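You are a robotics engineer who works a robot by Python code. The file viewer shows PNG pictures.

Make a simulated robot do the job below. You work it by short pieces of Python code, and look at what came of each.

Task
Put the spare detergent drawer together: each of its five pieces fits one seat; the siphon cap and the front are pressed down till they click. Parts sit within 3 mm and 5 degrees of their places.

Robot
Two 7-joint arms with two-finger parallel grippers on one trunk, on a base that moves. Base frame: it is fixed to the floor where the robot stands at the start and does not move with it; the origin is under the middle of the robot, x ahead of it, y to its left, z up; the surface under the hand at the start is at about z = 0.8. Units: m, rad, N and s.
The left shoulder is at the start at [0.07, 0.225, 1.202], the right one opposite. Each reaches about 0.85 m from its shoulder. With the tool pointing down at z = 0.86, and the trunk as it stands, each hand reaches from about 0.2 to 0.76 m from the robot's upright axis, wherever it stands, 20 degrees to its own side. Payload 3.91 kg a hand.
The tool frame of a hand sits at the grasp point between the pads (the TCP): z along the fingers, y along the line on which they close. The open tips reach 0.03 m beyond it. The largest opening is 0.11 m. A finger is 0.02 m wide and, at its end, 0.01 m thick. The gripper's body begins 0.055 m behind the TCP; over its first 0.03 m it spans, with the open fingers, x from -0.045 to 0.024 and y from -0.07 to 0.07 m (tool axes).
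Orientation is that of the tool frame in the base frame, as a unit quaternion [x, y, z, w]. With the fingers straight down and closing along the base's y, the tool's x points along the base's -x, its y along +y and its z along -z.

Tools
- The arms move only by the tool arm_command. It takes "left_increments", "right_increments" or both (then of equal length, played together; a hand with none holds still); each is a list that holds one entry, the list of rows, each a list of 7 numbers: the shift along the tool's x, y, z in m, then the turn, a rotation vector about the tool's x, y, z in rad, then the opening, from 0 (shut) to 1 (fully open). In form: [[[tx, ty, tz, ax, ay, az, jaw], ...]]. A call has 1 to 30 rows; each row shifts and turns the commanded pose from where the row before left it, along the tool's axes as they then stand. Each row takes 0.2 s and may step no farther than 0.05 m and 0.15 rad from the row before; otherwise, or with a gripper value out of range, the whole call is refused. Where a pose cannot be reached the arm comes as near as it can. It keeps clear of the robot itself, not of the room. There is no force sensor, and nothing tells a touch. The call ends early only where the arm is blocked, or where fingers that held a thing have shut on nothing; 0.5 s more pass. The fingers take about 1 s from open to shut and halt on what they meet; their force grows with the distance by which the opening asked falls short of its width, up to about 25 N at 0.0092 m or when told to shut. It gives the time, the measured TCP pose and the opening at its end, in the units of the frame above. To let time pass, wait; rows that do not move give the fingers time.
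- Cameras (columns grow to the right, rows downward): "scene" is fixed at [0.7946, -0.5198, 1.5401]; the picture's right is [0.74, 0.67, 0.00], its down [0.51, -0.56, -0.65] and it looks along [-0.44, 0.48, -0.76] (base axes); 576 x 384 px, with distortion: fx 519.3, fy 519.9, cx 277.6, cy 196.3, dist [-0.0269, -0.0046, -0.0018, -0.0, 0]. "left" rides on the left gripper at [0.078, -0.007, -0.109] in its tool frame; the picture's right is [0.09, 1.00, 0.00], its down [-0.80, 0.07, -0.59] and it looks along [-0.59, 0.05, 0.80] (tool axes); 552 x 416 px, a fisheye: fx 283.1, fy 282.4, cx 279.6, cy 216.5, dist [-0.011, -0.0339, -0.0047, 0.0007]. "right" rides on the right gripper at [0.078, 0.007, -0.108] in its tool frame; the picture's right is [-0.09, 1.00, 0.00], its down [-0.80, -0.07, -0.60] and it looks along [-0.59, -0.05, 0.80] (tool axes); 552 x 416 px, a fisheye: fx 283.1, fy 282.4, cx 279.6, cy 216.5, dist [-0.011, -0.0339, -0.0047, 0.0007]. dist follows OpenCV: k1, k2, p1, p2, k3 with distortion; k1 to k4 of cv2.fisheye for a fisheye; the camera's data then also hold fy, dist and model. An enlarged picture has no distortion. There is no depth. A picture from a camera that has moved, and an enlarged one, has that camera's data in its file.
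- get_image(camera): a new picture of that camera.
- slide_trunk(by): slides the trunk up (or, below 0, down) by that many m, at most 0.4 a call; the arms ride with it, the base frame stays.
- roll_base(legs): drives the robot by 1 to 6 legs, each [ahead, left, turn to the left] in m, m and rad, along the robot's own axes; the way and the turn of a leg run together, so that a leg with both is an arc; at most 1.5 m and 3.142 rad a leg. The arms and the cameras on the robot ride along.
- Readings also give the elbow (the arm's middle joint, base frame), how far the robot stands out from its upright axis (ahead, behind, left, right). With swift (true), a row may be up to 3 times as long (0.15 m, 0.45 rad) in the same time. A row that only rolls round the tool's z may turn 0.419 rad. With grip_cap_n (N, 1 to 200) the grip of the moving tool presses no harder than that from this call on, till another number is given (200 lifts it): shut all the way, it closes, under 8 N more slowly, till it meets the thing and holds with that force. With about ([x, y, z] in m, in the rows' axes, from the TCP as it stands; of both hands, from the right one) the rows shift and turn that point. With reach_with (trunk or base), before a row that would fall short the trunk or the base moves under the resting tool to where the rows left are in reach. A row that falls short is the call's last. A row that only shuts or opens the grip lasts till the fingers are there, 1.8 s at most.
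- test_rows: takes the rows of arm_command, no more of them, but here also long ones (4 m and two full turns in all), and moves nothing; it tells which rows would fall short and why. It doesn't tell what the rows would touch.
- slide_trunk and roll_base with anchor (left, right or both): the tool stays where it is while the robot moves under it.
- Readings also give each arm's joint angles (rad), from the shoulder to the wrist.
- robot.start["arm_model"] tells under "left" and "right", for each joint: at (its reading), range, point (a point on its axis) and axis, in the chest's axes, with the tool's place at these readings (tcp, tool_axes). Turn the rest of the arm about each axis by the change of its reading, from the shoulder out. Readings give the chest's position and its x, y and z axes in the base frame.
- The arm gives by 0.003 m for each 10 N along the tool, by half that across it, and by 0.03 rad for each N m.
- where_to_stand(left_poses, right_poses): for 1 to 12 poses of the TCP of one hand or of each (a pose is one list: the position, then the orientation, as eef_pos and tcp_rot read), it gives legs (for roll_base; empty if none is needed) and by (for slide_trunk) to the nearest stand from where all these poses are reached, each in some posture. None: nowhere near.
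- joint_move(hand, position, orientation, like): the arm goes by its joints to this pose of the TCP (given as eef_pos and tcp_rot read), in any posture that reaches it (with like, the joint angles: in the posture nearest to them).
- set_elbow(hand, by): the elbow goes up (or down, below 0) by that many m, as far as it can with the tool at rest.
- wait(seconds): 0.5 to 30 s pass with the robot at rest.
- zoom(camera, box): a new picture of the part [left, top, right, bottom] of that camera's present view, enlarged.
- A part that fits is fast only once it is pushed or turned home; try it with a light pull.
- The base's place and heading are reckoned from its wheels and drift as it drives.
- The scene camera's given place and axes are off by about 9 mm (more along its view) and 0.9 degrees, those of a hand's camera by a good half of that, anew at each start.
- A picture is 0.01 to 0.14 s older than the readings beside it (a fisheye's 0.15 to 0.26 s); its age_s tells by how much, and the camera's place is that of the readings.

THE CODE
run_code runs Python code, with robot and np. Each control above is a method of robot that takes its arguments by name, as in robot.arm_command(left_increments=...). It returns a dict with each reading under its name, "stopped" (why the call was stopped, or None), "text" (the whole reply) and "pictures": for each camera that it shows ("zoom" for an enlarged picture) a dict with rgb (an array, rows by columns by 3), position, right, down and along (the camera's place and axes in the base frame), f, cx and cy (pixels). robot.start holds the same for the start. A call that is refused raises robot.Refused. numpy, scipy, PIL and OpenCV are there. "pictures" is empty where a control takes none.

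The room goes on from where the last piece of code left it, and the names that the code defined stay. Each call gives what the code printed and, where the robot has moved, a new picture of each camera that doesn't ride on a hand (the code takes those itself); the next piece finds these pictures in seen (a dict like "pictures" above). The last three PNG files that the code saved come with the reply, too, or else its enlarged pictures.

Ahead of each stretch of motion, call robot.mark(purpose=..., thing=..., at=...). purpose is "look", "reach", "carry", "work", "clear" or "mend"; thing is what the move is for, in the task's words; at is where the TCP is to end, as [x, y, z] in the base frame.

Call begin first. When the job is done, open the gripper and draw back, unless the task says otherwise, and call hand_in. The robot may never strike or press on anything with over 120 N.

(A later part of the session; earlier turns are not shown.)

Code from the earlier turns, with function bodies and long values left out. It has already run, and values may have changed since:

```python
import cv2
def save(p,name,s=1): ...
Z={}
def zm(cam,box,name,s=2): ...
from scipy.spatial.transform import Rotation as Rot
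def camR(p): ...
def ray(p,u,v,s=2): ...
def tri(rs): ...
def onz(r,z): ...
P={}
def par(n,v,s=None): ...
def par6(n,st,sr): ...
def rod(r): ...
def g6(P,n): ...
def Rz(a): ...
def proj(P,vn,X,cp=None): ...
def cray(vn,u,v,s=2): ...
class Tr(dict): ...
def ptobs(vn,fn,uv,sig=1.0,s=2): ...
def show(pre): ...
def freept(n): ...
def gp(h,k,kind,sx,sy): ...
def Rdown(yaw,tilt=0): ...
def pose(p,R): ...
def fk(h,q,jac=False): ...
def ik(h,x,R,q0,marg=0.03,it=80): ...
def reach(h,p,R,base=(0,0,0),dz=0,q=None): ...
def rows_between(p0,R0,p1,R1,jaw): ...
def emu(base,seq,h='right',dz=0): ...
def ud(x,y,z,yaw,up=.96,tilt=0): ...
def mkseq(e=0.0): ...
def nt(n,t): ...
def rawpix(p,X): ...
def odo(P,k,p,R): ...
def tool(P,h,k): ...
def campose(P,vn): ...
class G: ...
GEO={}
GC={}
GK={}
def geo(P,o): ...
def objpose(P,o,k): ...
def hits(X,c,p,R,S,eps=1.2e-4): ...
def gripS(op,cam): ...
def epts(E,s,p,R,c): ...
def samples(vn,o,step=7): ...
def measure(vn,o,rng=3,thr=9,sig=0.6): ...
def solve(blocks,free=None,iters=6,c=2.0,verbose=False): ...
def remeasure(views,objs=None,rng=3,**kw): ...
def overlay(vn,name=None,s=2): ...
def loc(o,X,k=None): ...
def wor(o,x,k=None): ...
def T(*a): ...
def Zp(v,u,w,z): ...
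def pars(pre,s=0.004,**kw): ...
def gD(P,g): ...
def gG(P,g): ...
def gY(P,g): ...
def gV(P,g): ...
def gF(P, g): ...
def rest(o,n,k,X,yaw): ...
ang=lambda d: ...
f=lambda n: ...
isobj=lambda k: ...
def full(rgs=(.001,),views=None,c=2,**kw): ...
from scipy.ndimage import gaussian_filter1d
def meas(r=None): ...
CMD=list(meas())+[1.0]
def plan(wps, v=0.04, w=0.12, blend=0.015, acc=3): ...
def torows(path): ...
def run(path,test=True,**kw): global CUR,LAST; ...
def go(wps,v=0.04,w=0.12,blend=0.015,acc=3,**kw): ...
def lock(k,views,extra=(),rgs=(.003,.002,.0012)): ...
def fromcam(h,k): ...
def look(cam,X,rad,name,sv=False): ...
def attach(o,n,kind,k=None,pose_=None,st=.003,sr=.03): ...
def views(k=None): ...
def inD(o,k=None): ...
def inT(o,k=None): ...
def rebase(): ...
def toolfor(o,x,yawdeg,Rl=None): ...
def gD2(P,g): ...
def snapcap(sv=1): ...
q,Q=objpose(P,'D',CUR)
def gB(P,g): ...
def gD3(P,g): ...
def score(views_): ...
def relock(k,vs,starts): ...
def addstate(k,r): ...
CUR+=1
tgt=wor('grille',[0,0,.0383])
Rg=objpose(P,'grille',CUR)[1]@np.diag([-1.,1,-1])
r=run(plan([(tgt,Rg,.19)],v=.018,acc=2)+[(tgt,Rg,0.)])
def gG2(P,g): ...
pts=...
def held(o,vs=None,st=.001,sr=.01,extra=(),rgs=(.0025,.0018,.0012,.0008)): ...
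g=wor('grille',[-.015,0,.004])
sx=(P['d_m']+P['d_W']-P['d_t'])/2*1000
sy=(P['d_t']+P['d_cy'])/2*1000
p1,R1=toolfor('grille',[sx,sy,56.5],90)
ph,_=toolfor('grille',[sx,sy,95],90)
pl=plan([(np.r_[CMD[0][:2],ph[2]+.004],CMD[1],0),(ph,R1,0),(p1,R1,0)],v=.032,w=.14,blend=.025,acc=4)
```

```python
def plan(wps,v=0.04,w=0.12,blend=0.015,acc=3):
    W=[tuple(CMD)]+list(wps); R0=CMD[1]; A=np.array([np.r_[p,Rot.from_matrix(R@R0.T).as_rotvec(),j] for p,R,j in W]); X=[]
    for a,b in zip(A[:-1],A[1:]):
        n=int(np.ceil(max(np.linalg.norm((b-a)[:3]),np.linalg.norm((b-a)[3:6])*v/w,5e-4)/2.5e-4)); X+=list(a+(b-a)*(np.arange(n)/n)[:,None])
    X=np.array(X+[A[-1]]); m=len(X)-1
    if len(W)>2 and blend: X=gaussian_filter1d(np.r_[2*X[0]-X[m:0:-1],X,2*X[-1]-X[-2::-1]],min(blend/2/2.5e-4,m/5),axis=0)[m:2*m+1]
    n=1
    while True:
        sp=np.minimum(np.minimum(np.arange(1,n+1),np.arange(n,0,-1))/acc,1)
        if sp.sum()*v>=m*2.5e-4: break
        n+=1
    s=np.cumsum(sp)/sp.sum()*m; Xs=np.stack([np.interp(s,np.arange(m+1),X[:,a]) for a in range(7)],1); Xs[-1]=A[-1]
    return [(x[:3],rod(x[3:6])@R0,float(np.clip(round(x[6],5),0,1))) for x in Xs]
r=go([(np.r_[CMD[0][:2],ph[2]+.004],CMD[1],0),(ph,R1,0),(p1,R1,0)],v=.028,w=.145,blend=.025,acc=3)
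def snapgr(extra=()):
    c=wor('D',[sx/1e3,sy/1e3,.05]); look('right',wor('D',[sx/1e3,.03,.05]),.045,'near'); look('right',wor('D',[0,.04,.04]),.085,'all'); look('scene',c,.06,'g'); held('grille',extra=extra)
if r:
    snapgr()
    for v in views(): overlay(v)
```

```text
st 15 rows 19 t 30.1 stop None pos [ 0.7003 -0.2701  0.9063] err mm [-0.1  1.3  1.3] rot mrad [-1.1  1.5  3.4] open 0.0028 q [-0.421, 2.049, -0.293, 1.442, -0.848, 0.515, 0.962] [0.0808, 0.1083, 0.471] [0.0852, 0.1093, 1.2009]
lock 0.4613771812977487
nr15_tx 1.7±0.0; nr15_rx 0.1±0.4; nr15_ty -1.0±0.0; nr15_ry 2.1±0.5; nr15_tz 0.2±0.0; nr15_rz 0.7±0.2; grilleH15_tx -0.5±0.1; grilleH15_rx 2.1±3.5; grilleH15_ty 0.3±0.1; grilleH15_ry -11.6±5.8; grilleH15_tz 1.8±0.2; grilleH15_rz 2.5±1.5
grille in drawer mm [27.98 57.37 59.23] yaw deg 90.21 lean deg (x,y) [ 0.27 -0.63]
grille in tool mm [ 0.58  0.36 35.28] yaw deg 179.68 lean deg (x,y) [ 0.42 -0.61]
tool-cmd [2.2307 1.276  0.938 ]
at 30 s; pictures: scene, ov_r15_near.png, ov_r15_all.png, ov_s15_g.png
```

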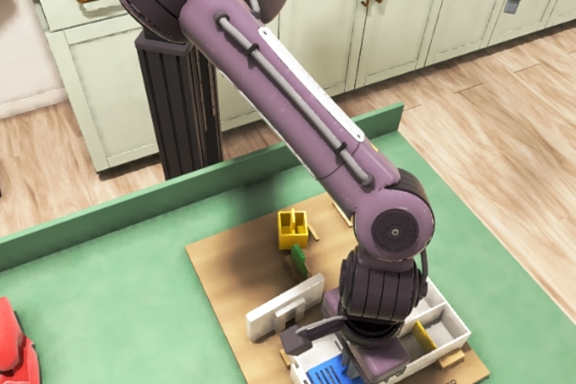

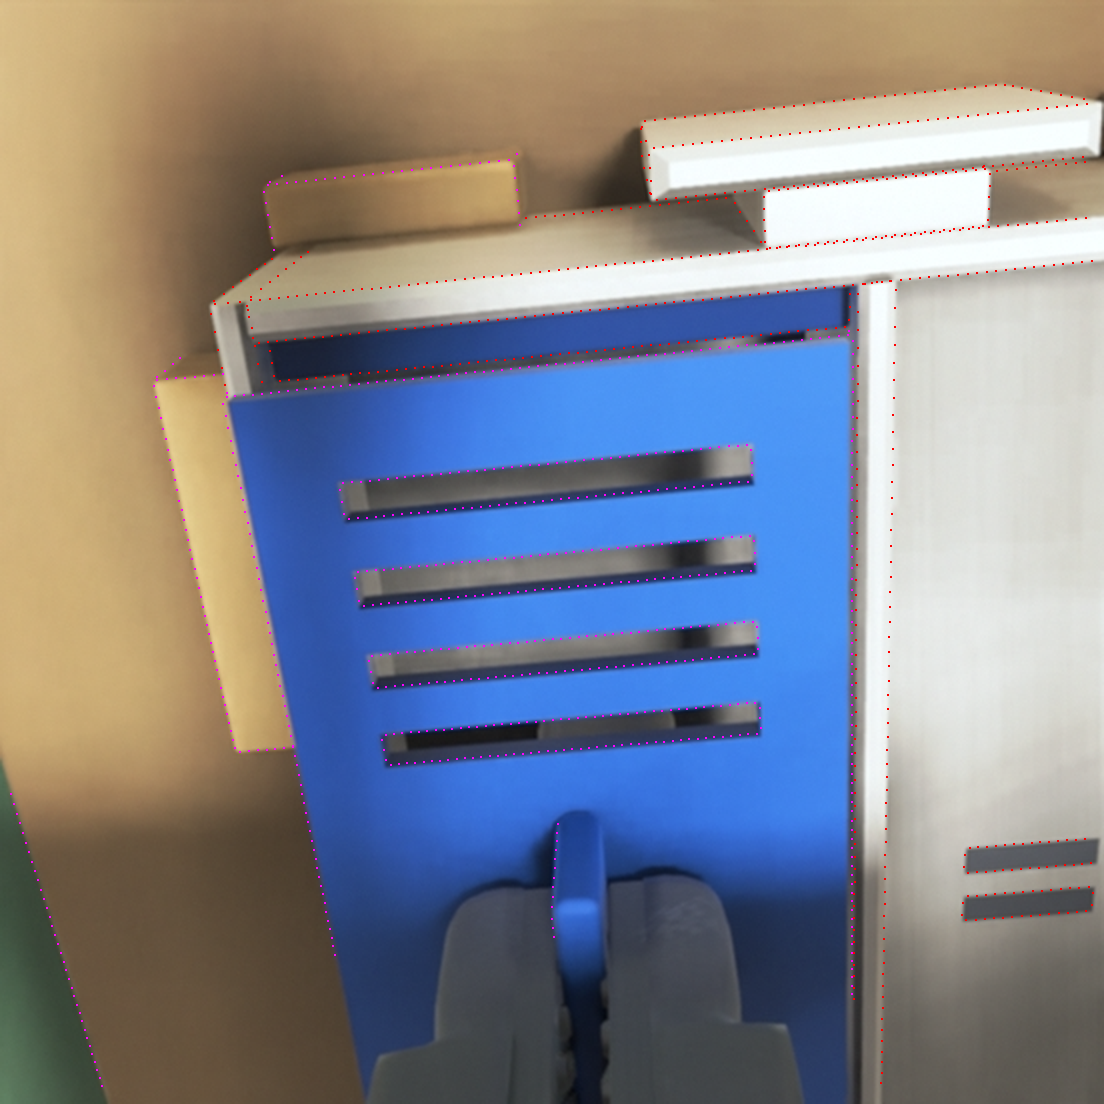

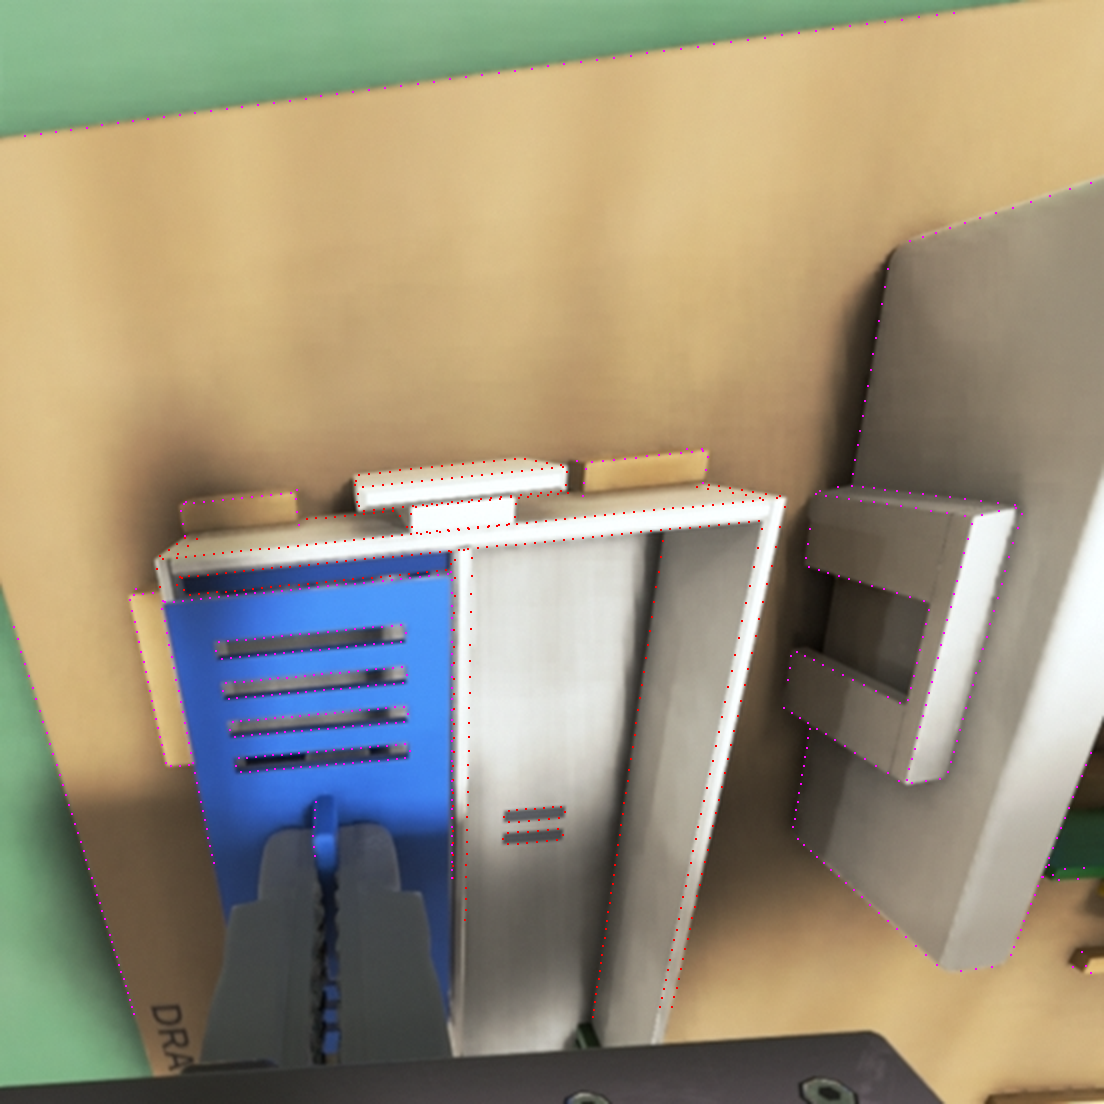

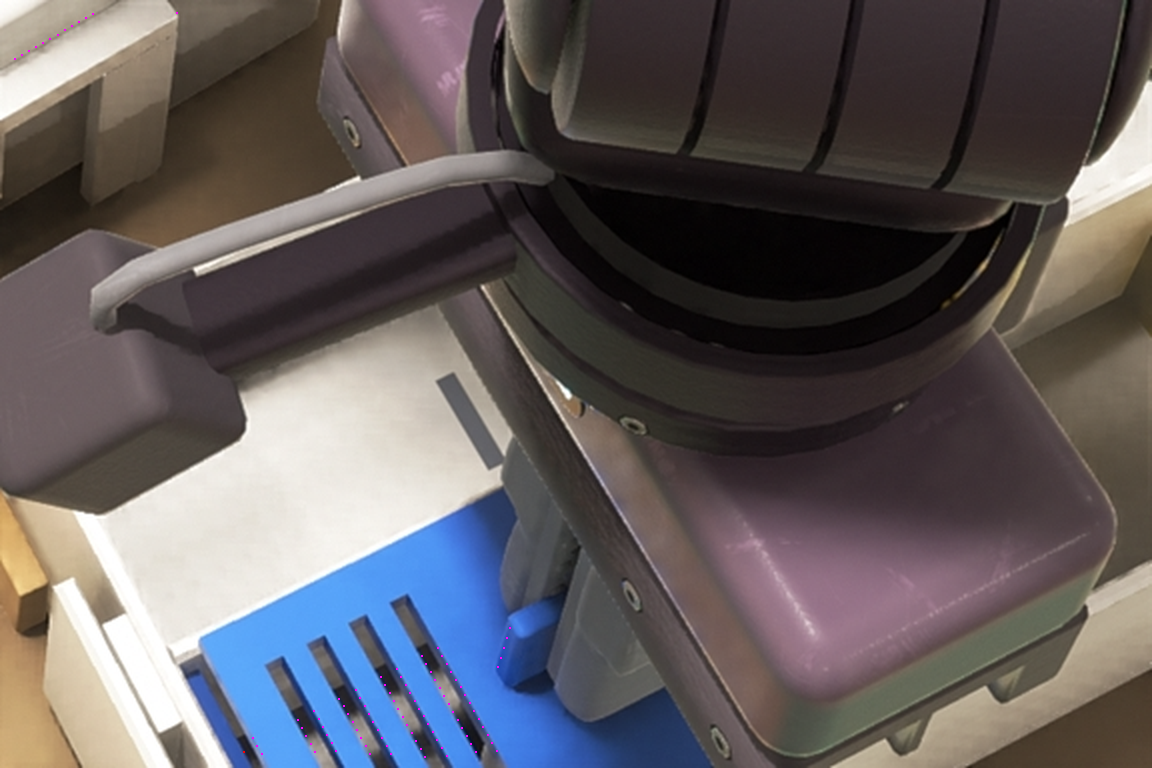

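```python
def gripS(op,cam):
    h=op/2+0.0003; S=[(-.026,-.062,-.11,.0245,.062,-.054),(-.048,-.025,-.11,0,.025,-.06)]
    for g in(1,-1):
        for th,z1,w in((.012,.032,.0108),(.016,.012,.012),(.02,-.02,.0135)): S.append((-w,min(g*h,g*(h+th)),-.06,w,max(g*h,g*(h+th)),z1))
    if cam=='scene': S+=[(-.04,-.04,-.30,.04,.04,-.10),(.06,-.012,-.14,.10,.026,-.10)]
    return np.array(S)
def warp(a,b):
    A,B=Z[a],Z[b]; s=B['f']/A['f']; M=np.array([[s,0,B['cx']-s*A['cx']],[0,s,B['cy']-s*A['cy']]]); return cv2.warpAffine(A['rgb'],M,B['rgb'].shape[1::-1],flags=cv2.INTER_CUBIC)
def checker(a,b,n=23):
    w=warp(a,b); B=Z[b]['rgb']; yy,xx=np.mgrid[:B.shape[0],:B.shape[1]]; save({'rgb':np.where((((yy//n)+(xx//n))%2==0)[...,None],w,B)},'chk.png',2)
checker('r14_near','r15_near')
print(full((.0008,.0006))); inD('grille');inT('grille');inT('grille',14);inD('grille',14); show(('g_','nr15','right','d_T','F_'))
overlay('s15_g')
```

```text
0.3509241239036375
grille in drawer mm [27.98 57.51 58.26] yaw deg 90.16 lean deg (x,y) [0.03 0.02]
grille in tool mm [ 0.37  0.3  36.39] yaw deg 179.73 lean deg (x,y) [-0.29 -0.42]
grille in tool mm [-0.01  0.05 37.27] yaw deg 179.85 lean deg (x,y) [ 0.16 -0.31]
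grille in drawer mm [-205.75   38.59   -0.05] yaw deg -3.60 lean deg (x,y) [-0.09 -0.15]
right_tx 0.3±0.1; right_rx 5.4±0.8; right_ty 5.5±0.2; right_ry 4.2±0.9; right_tz -0.0±0.3; right_rz -1.1±0.9; d_Tw 18.0±0.0; d_T0 3.9±0.0; d_T1 7.5±0.0; d_Th 48.0±0.1; d_Tc 3.3±0.1; d_Tb 6.3±0.1; g_l 52.2±0.1; g_w 24.7±0.0; g_h 4.2±0.0; g_tl 15.9±0.1; g_tw 2.1±0.0; g_th 24.2±0.1; g_r 1.3±0.2; F_l 63.7±0.1; F_w 6.8±0.0; F_h 71.1±0.1; F_r 2.4±0.1; F_cw 24.0±0.0; F_cd 7.7±0.0; F_ch 54.9±0.1; F_sw 9.5±0.0; F_sh 49.4±0.1; F_sb 1.9±0.1; F_kw 40.1±0.1; F_k0 9.2±0.1; F_k1 26.5±0.1; g_s0 21.5±0.0; g_sp 7.0±0.0; g_sw 3.0±0.0; g_sl 16.9±0.0; nr15_tx 1.4±0.3; nr15_rx 0.9±1.0; nr15_ty -0.7±0.3; nr15_ry 0.4±1.0; nr15_tz 0.2±0.2; nr15_rz 0.5±0.7
at 30 s; pictures: chk.png, ov_s15_g.png
```

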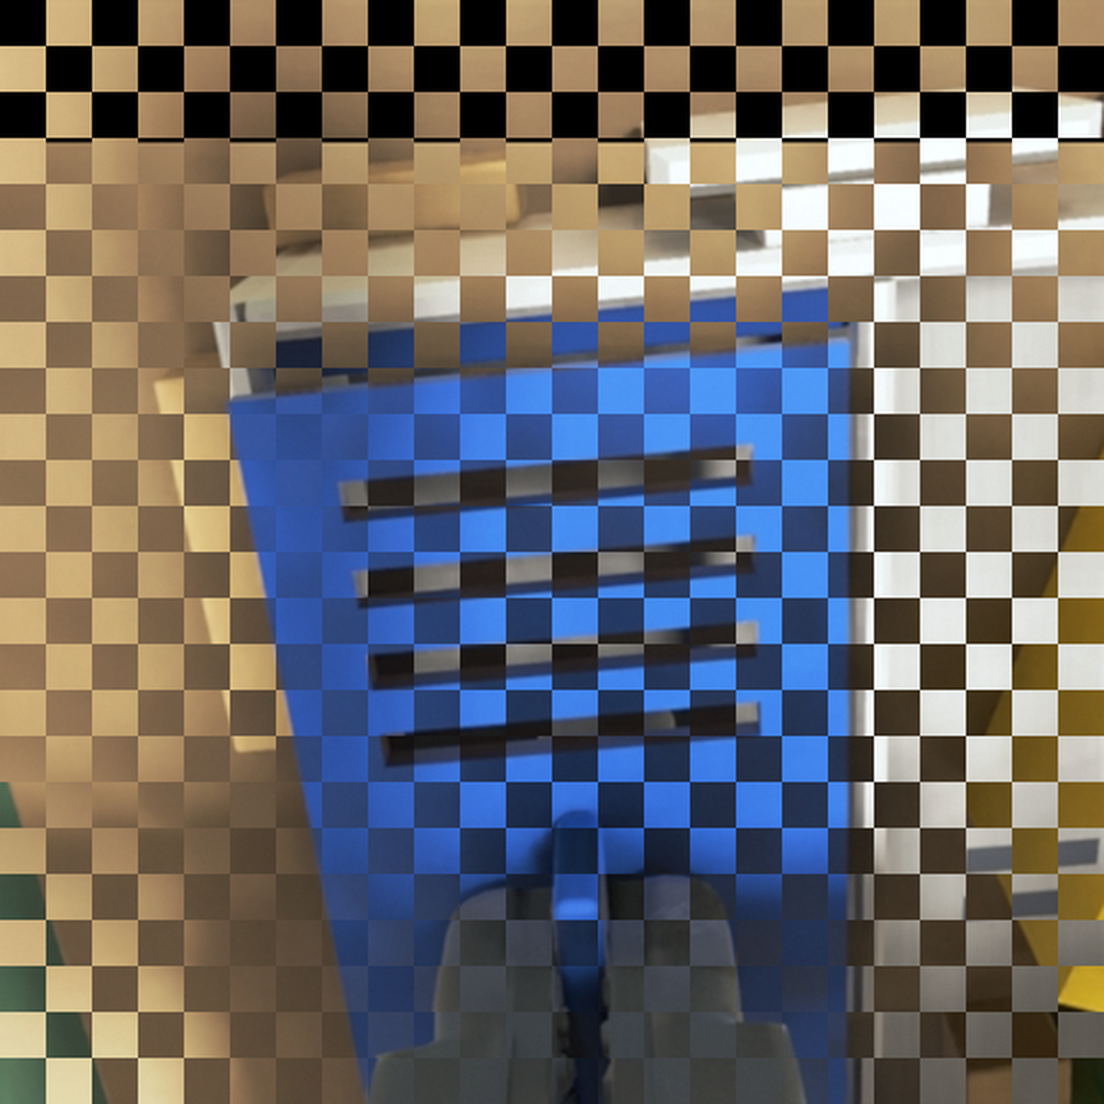

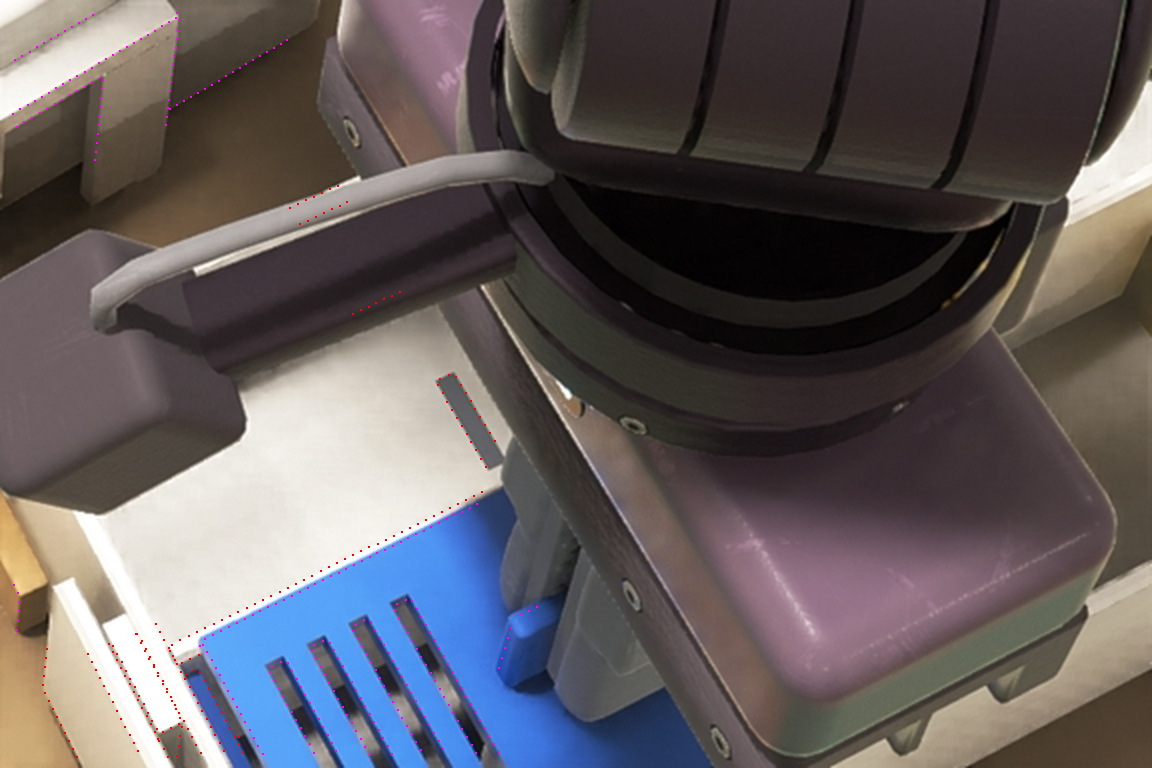

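```python
rebase()
a=toolfor('grille',[sx-.1,sy-.15,55.5],90); b=toolfor('grille',[sx-.1,sy-.15,44.6],90)
robot.mark(purpose='carry',thing='blue grille lid',at=list(map(float,b[0])))
r=go([(*a,0),(*b,0)],v=.0032,blend=0,acc=2); print(r['chest axes'][2])
snapgr(); overlay(views()[0]); overlay(views()[2])
```

```text
st 16 rows 6 t 31.5 stop None pos [ 0.6993 -0.2709  0.892 ] err mm [-1.1  0.2 -0.3] rot mrad [-4.   0.   5.2] open 0.0028 q [-0.445, 2.03, -0.283, 1.438, -0.831, 0.492, 0.963] [0.0808, 0.1083, 0.471] [0.0853, 0.1093, 1.201]
[0.0046, -0.0001, 1.0]
lock 0.4046525126411407
nr16_tx 0.5±0.0; nr16_rx 1.5±0.4; nr16_ty 0.6±0.0; nr16_ry -0.9±0.4; nr16_tz 1.4±0.0; nr16_rz 0.7±0.2; grilleH16_tx 0.3±0.0; grilleH16_rx -6.5±2.6; grilleH16_ty -0.2±0.0; grilleH16_ry -6.7±3.1; grilleH16_tz -0.8±0.1; grilleH16_rz -0.1±1.2
grille in drawer mm [26.19 55.74 46.13] yaw deg 90.16 lean deg (x,y) [-0.47 -0.36]
grille in tool mm [ 0.06  0.06 37.22] yaw deg 179.74 lean deg (x,y) [ 0.1  -0.05]
tool-cmd [-0.8015  0.0505  2.3511]
at 32 s; pictures: scene, ov_r16_near.png, ov_s16_g.png
```

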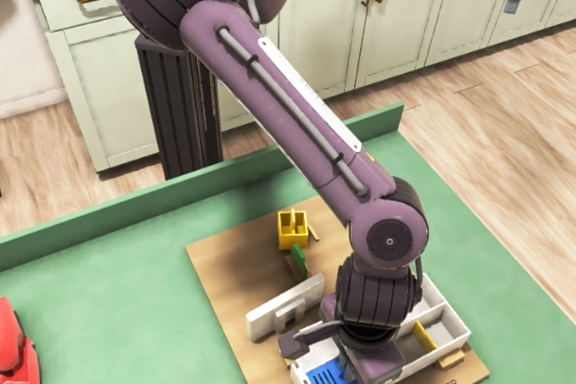

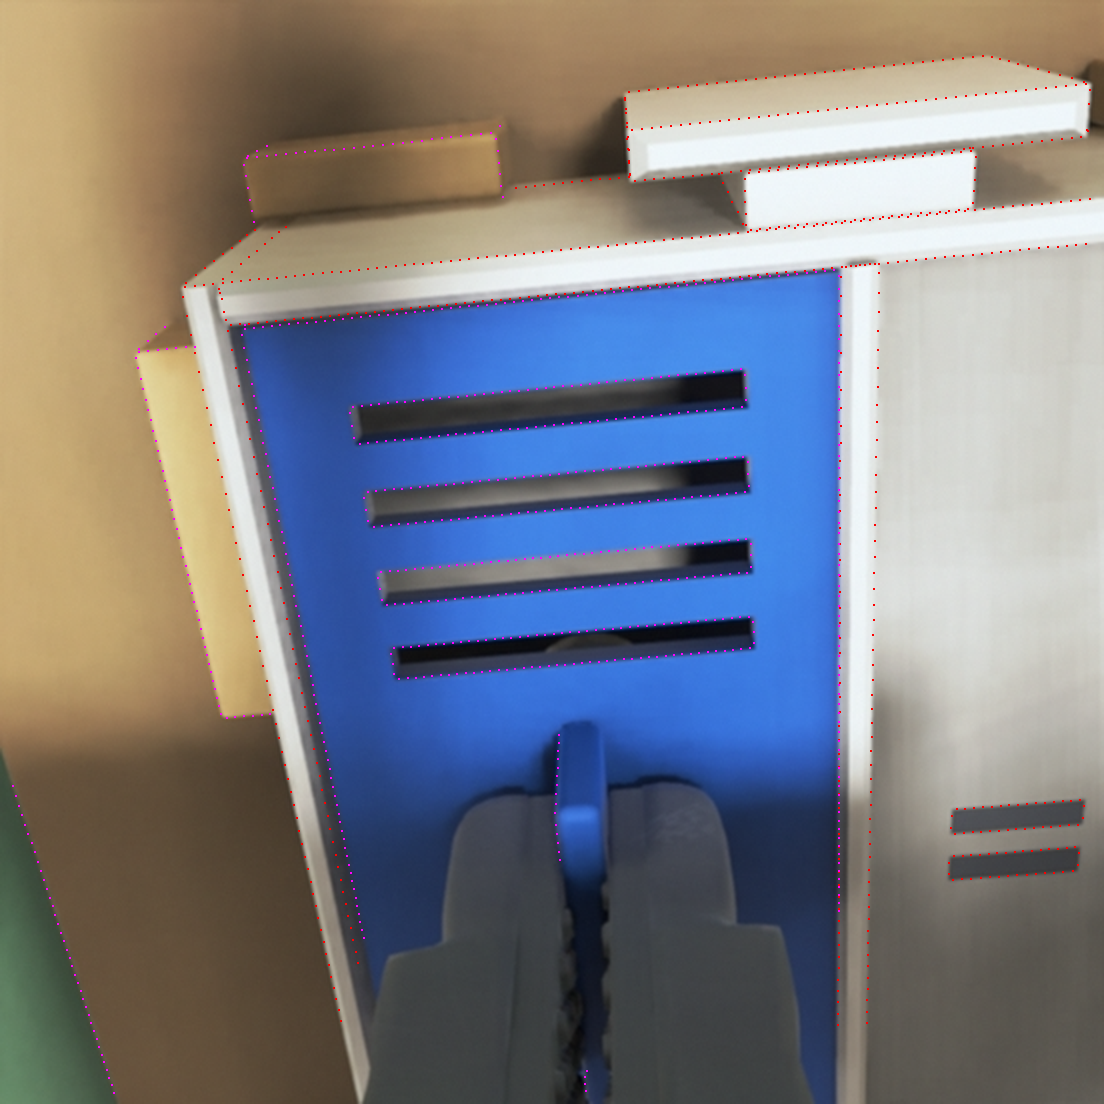

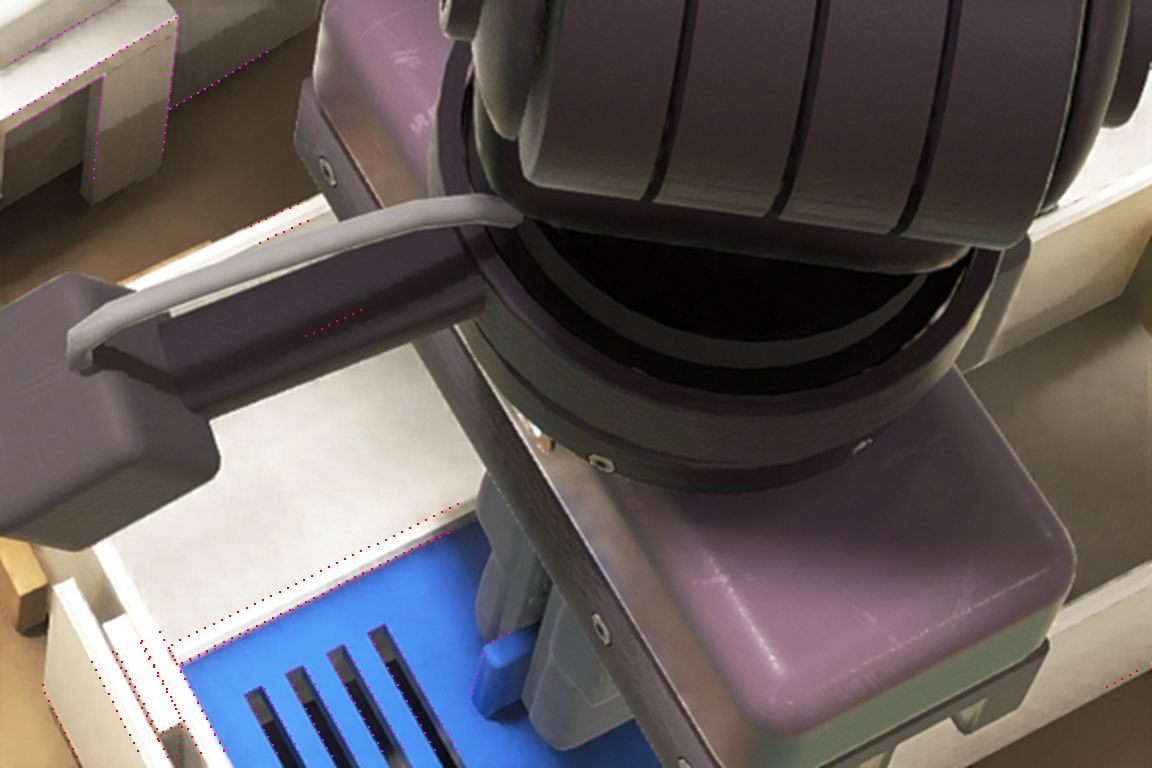

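```python
R0=CMD[1]; b=CMD[0]+Q@np.array([.0003,0,-.0014])
off=tool(P,'right',CUR)[0]-CMD[0]
up=np.r_[b[:2],.922]
robot.mark(purpose='clear',thing='blue grille lid',at=list(map(float,up)))
c0=list(CMD); path=[(b,R0,0.),(b,R0,.16)]; CMD[:]=path[-1]; path+=plan([(up,R0,.18)],v=.02,acc=2); CMD[:]=c0
gp_=objpose(P,'grille',CUR); SETTLE=False; r=run(path); SETTLE=True
attach('grille','grS','seat',pose_=gp_,st=.002,sr=.02)
f=wor('front',[0,0,P['F_ch']+.0025+P['fz']]); Rf=objpose(P,'front',CUR)[1]@Rz(np.pi)@np.diag([-1.,1,-1]); print(f)
CMD[0]=CMD[0]+[0,0,.001]
robot.mark(purpose='reach',thing='front',at=list(map(float,f)))
r=go([(CMD[0]+[-.02,.004,.017],R0,.22),(np.r_[f[:2],.945],Rf,.3),(f,Rf,.3)],v=.028,blend=.02)
look('right',wor('front',[.02,0,.05]),.05,'near'); look('right',wor('front',[.03,.02,.04]),.09,'all'); look('scene',wor('front',[0,0,.04]),.062,'g'); look('scene',wor('D',[.02,.05,.05]),.052,'lid'); look('right',wor('D',[.027,.04,.05]),.055,'lid')
lock(CUR,views(),('grS',)); inD('grille'); inT('front'); print('tool-cmd',(tool(P,'right',CUR)[0]-CMD[0])*1000)
for i in(0,3,4): overlay(views()[i])
```

```text
st 17 rows 5 t 33.4 stop None pos [ 0.6996 -0.2719  0.9202] err mm [-1.1 -0.6 -1.8] rot mrad [-3.5  2.8  5.2] open 0.021 q [-0.363, 2.066, -0.321, 1.454, -0.878, 0.529, 0.949] [0.0808, 0.1083, 0.471] [0.0852, 0.1093, 1.2009]
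[ 0.57   -0.2501  0.899 ]
st 18 rows 9 t 36.3 stop None pos [ 0.5674 -0.2495  0.8977] err mm [-2.6  0.6 -1.3] rot mrad [-4.3 -8.2 -3.8] open 0.032 q [0.183, 2.162, -0.899, 1.99, -0.738, 0.283, 0.96] [0.0808, 0.1083, 0.471] [0.0844, 0.1094, 1.2019]
lock 0.35946140919993136
grS_tx -0.1±0.0; grS_rx 9.1±1.8; grS_ty -0.0±0.0; grS_ry 6.1±0.9; grS_tz -1.1±0.1; grS_rz -2.1±0.9; nr18_tx -0.6±0.0; nr18_rx -1.5±0.4; nr18_ty -0.2±0.0; nr18_ry -2.7±0.4; nr18_tz -0.4±0.1; nr18_rz 1.1±0.2
grille in drawer mm [26.21 55.65 44.99] yaw deg 90.04 lean deg (x,y) [ 0.06 -0.01]
front in tool mm [-0.92 -0.58 86.64] yaw deg -0.09 lean deg (x,y) [ 0.07 -0.58]
tool-cmd [-1.6263 -0.4053 -1.2416]
at 36 s; pictures: scene, ov_r18_near.png, ov_s18_lid.png, ov_r18_lid.png
```

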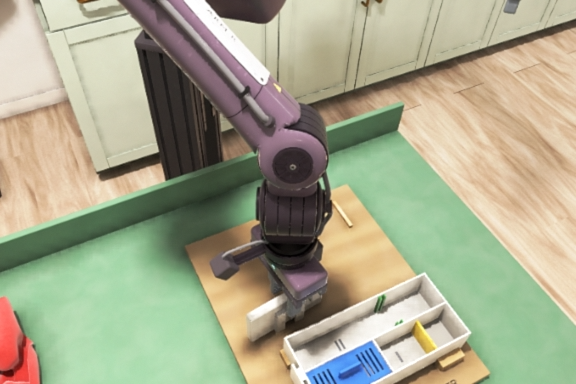

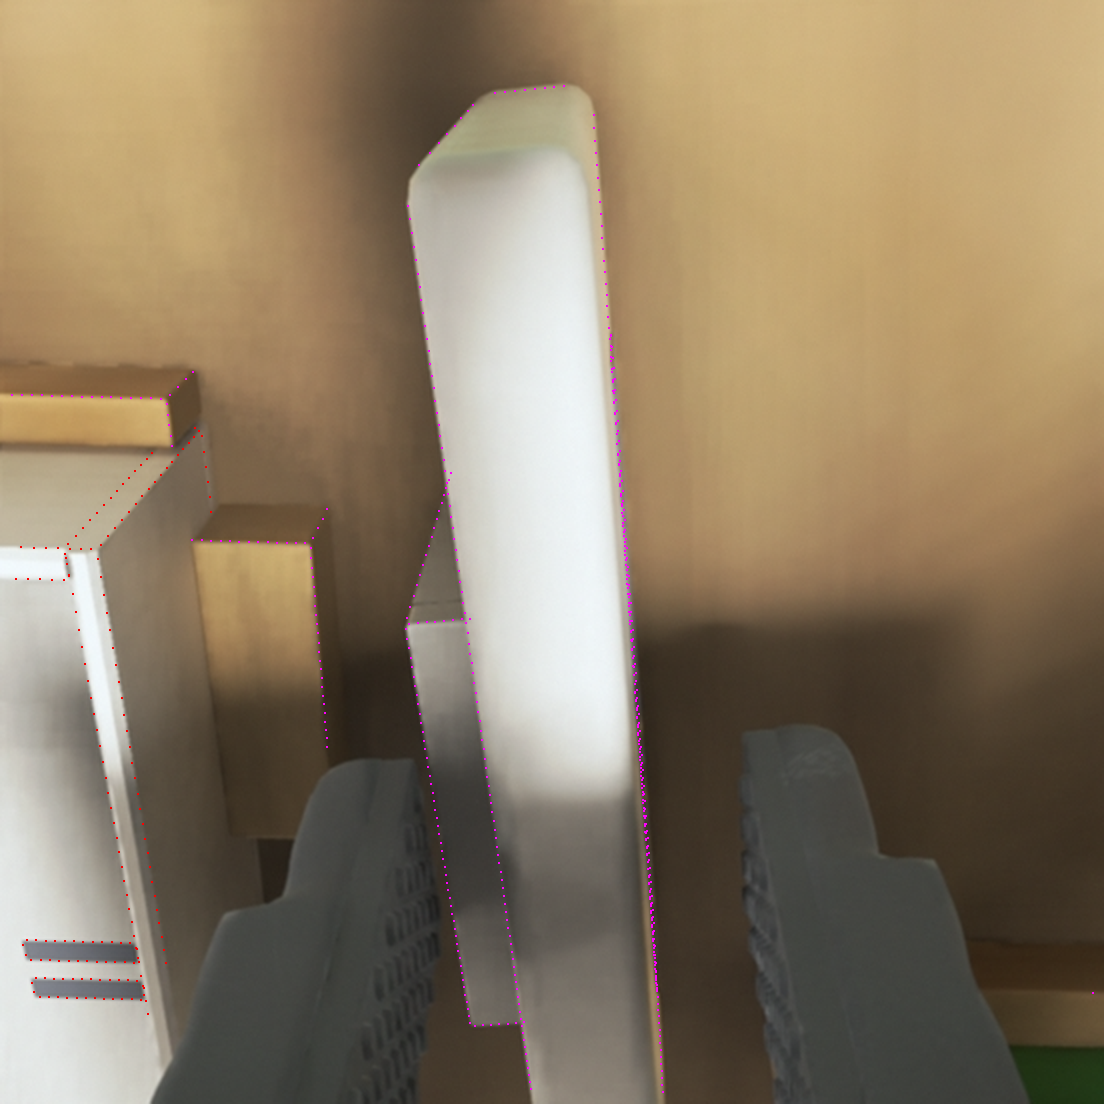

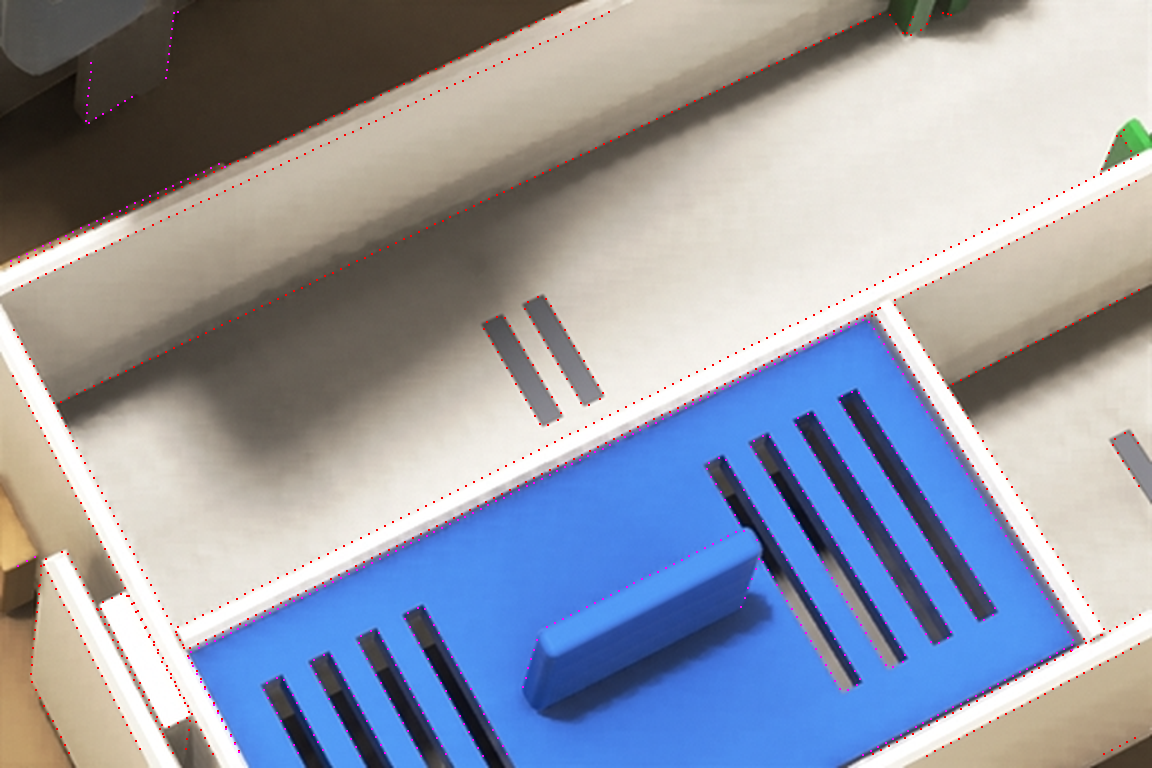

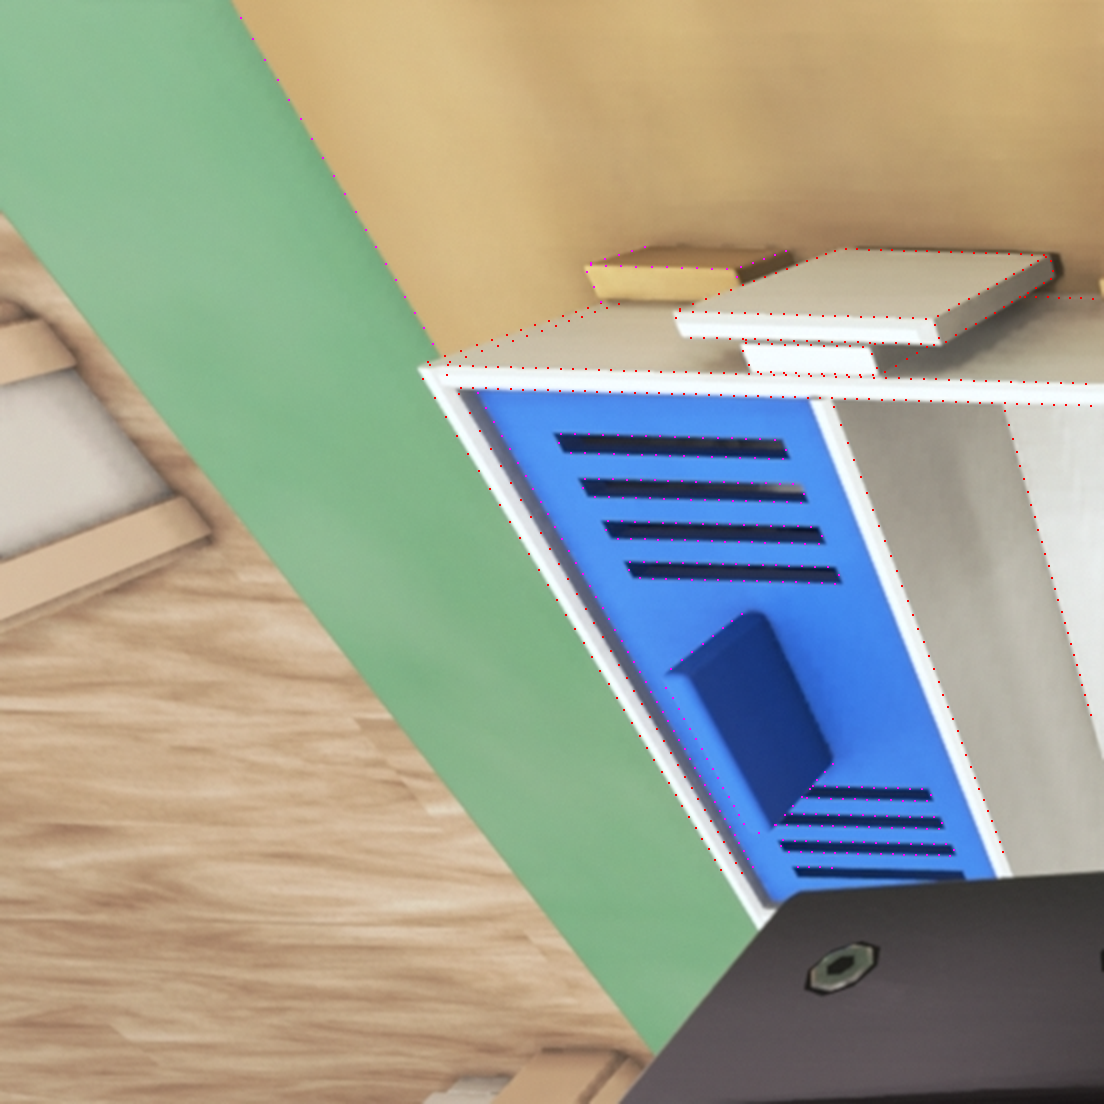

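```python
print(full((.0008,),views()+views(16))); rebase(); show(('fz',))
f=wor('front',[0,0,.0876]); Rf=objpose(P,'front',CUR)[1]@Rz(np.pi)@np.diag([-1.,1,-1]); print((f-CMD[0])*1000)
robot.mark(purpose='reach',thing='front',at=list(map(float,f)))
r=run([(f,Rf,.27),(f,Rf,0.)])
look('right',wor('front',[.02,0,.05]),.05,'near'); look('right',wor('front',[.03,.02,.04]),.09,'all'); look('scene',wor('front',[0,0,.04]),.062,'g')
held('front'); inD('front',CUR-1); overlay(views()[0]); overlay(views()[2])
```

```text
0.3518381091181641
fz 30.4±0.4
[1.644  0.4069 1.0467]
st 19 rows 2 t 37.1 stop None pos [ 0.5701 -0.2485  0.898 ] err mm [ 0.1  1.6 -0.8] rot mrad [-0.8  6.4  7.5] open 0.013 q [0.169, 2.155, -0.88, 1.972, -0.756, 0.3, 0.948] [0.0808, 0.1083, 0.471] [0.0844, 0.1094, 1.2019]
lock 0.38132633733287563
nr19_tx 1.1±0.0; nr19_rx -0.0±0.5; nr19_ty -0.9±0.0; nr19_ry -1.9±0.5; nr19_tz -0.7±0.1; nr19_rz 0.5±0.3; frontH19_tx -0.4±0.0; frontH19_rx -13.0±0.8; frontH19_ty -1.3±0.0; frontH19_ry -2.1±1.2; frontH19_tz 1.1±0.1; frontH19_rz 0.3±0.7
front in drawer mm [-102.09   27.23    0.39] yaw deg -83.53 lean deg (x,y) [0.62 0.16]
front in tool mm [-0.18  0.29 86.85] yaw deg 0.35 lean deg (x,y) [ 0.09 -0.3 ]
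tool-cmd [ 0.88   -0.3419 -0.368 ]
front in drawer mm [-102.25   27.4    -0.  ] yaw deg -83.57 lean deg (x,y) [-0.  0.]
at 37 s; pictures: scene, ov_r19_near.png, ov_s19_g.png
```

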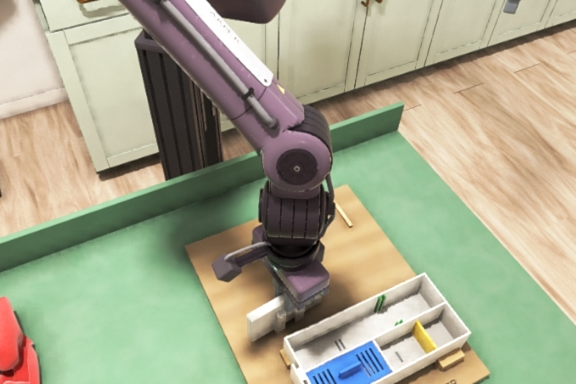

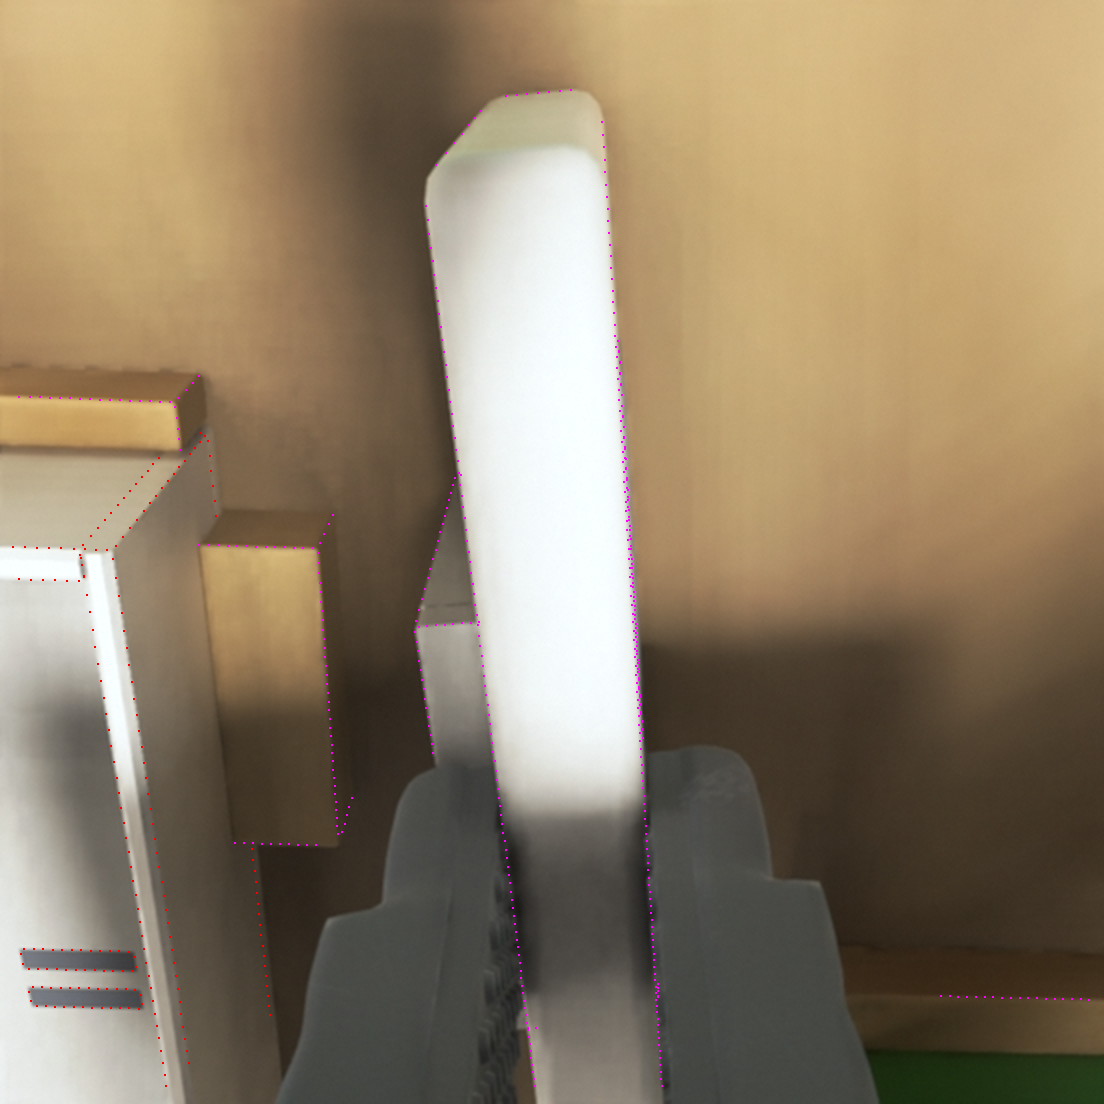

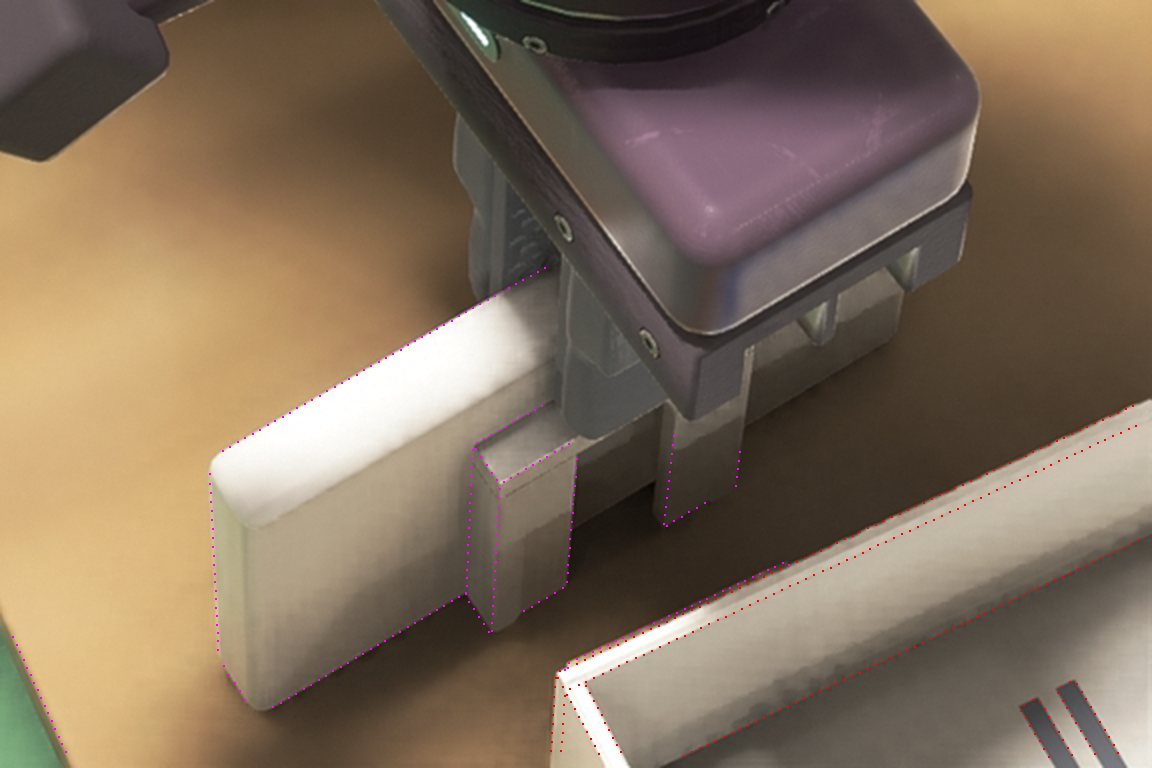

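```python
rebase(); fy=-(P['F_w']+P['F_cd'])*1000-.35; print(fy)
p1,R1=toolfor('front',[0,fy,56],0); ph,_=toolfor('front',[0,fy,80],0)
robot.mark(purpose='carry',thing='front',at=list(map(float,p1)))
r=go([(np.r_[CMD[0][:2],ph[2]],CMD[1],0),(ph,R1,0),(p1,R1,0)],v=.024,w=.145,blend=.02,acc=3)
def snapfr(extra=(),**kw):
    look('right',wor('front',[.025,.005,.04]),.055,'near'); look('right',wor('D',[.04,.02,.04]),.085,'all'); look('scene',wor('D',[-.02,0,.05]),.052,'g'); held('front',extra=extra,**kw)
if r:
    snapfr()
    for v in views(): overlay(v)
```

```text
-14.774441942546714
st 20 rows 17 t 41.0 stop None pos [ 0.6491 -0.3265  0.9547] err mm [-0.3  0.8  0.8] rot mrad [ 3.2 -1.7 -4.6] open 0.0129 q [-0.216, 2.32, -0.799, 1.609, -0.447, 0.695, -0.487] [0.0808, 0.1083, 0.471] [0.0849, 0.1093, 1.2019]
lock 0.38003330335172625
nr20_tx 1.5±0.1; nr20_rx 3.4±0.4; nr20_ty 0.2±0.0; nr20_ry 0.8±0.6; nr20_tz -0.1±0.1; nr20_rz -0.1±0.3; frontH20_tx 0.1±0.1; frontH20_rx -0.8±0.8; frontH20_ty -0.3±0.0; frontH20_ry 0.1±1.6; frontH20_tz 1.1±0.2; frontH20_rz 4.8±1.1
front in drawer mm [  0.67 -14.1   58.18] yaw deg -0.09 lean deg (x,y) [ 0.11 -0.31]
front in tool mm [-0.03  0.63 85.78] yaw deg 0.08 lean deg (x,y) [ 0.09 -0.34]
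tool-cmd [0.8075 0.207  1.1142]
at 41 s; pictures: scene, ov_r20_near.png, ov_r20_all.png, ov_s20_g.png
```

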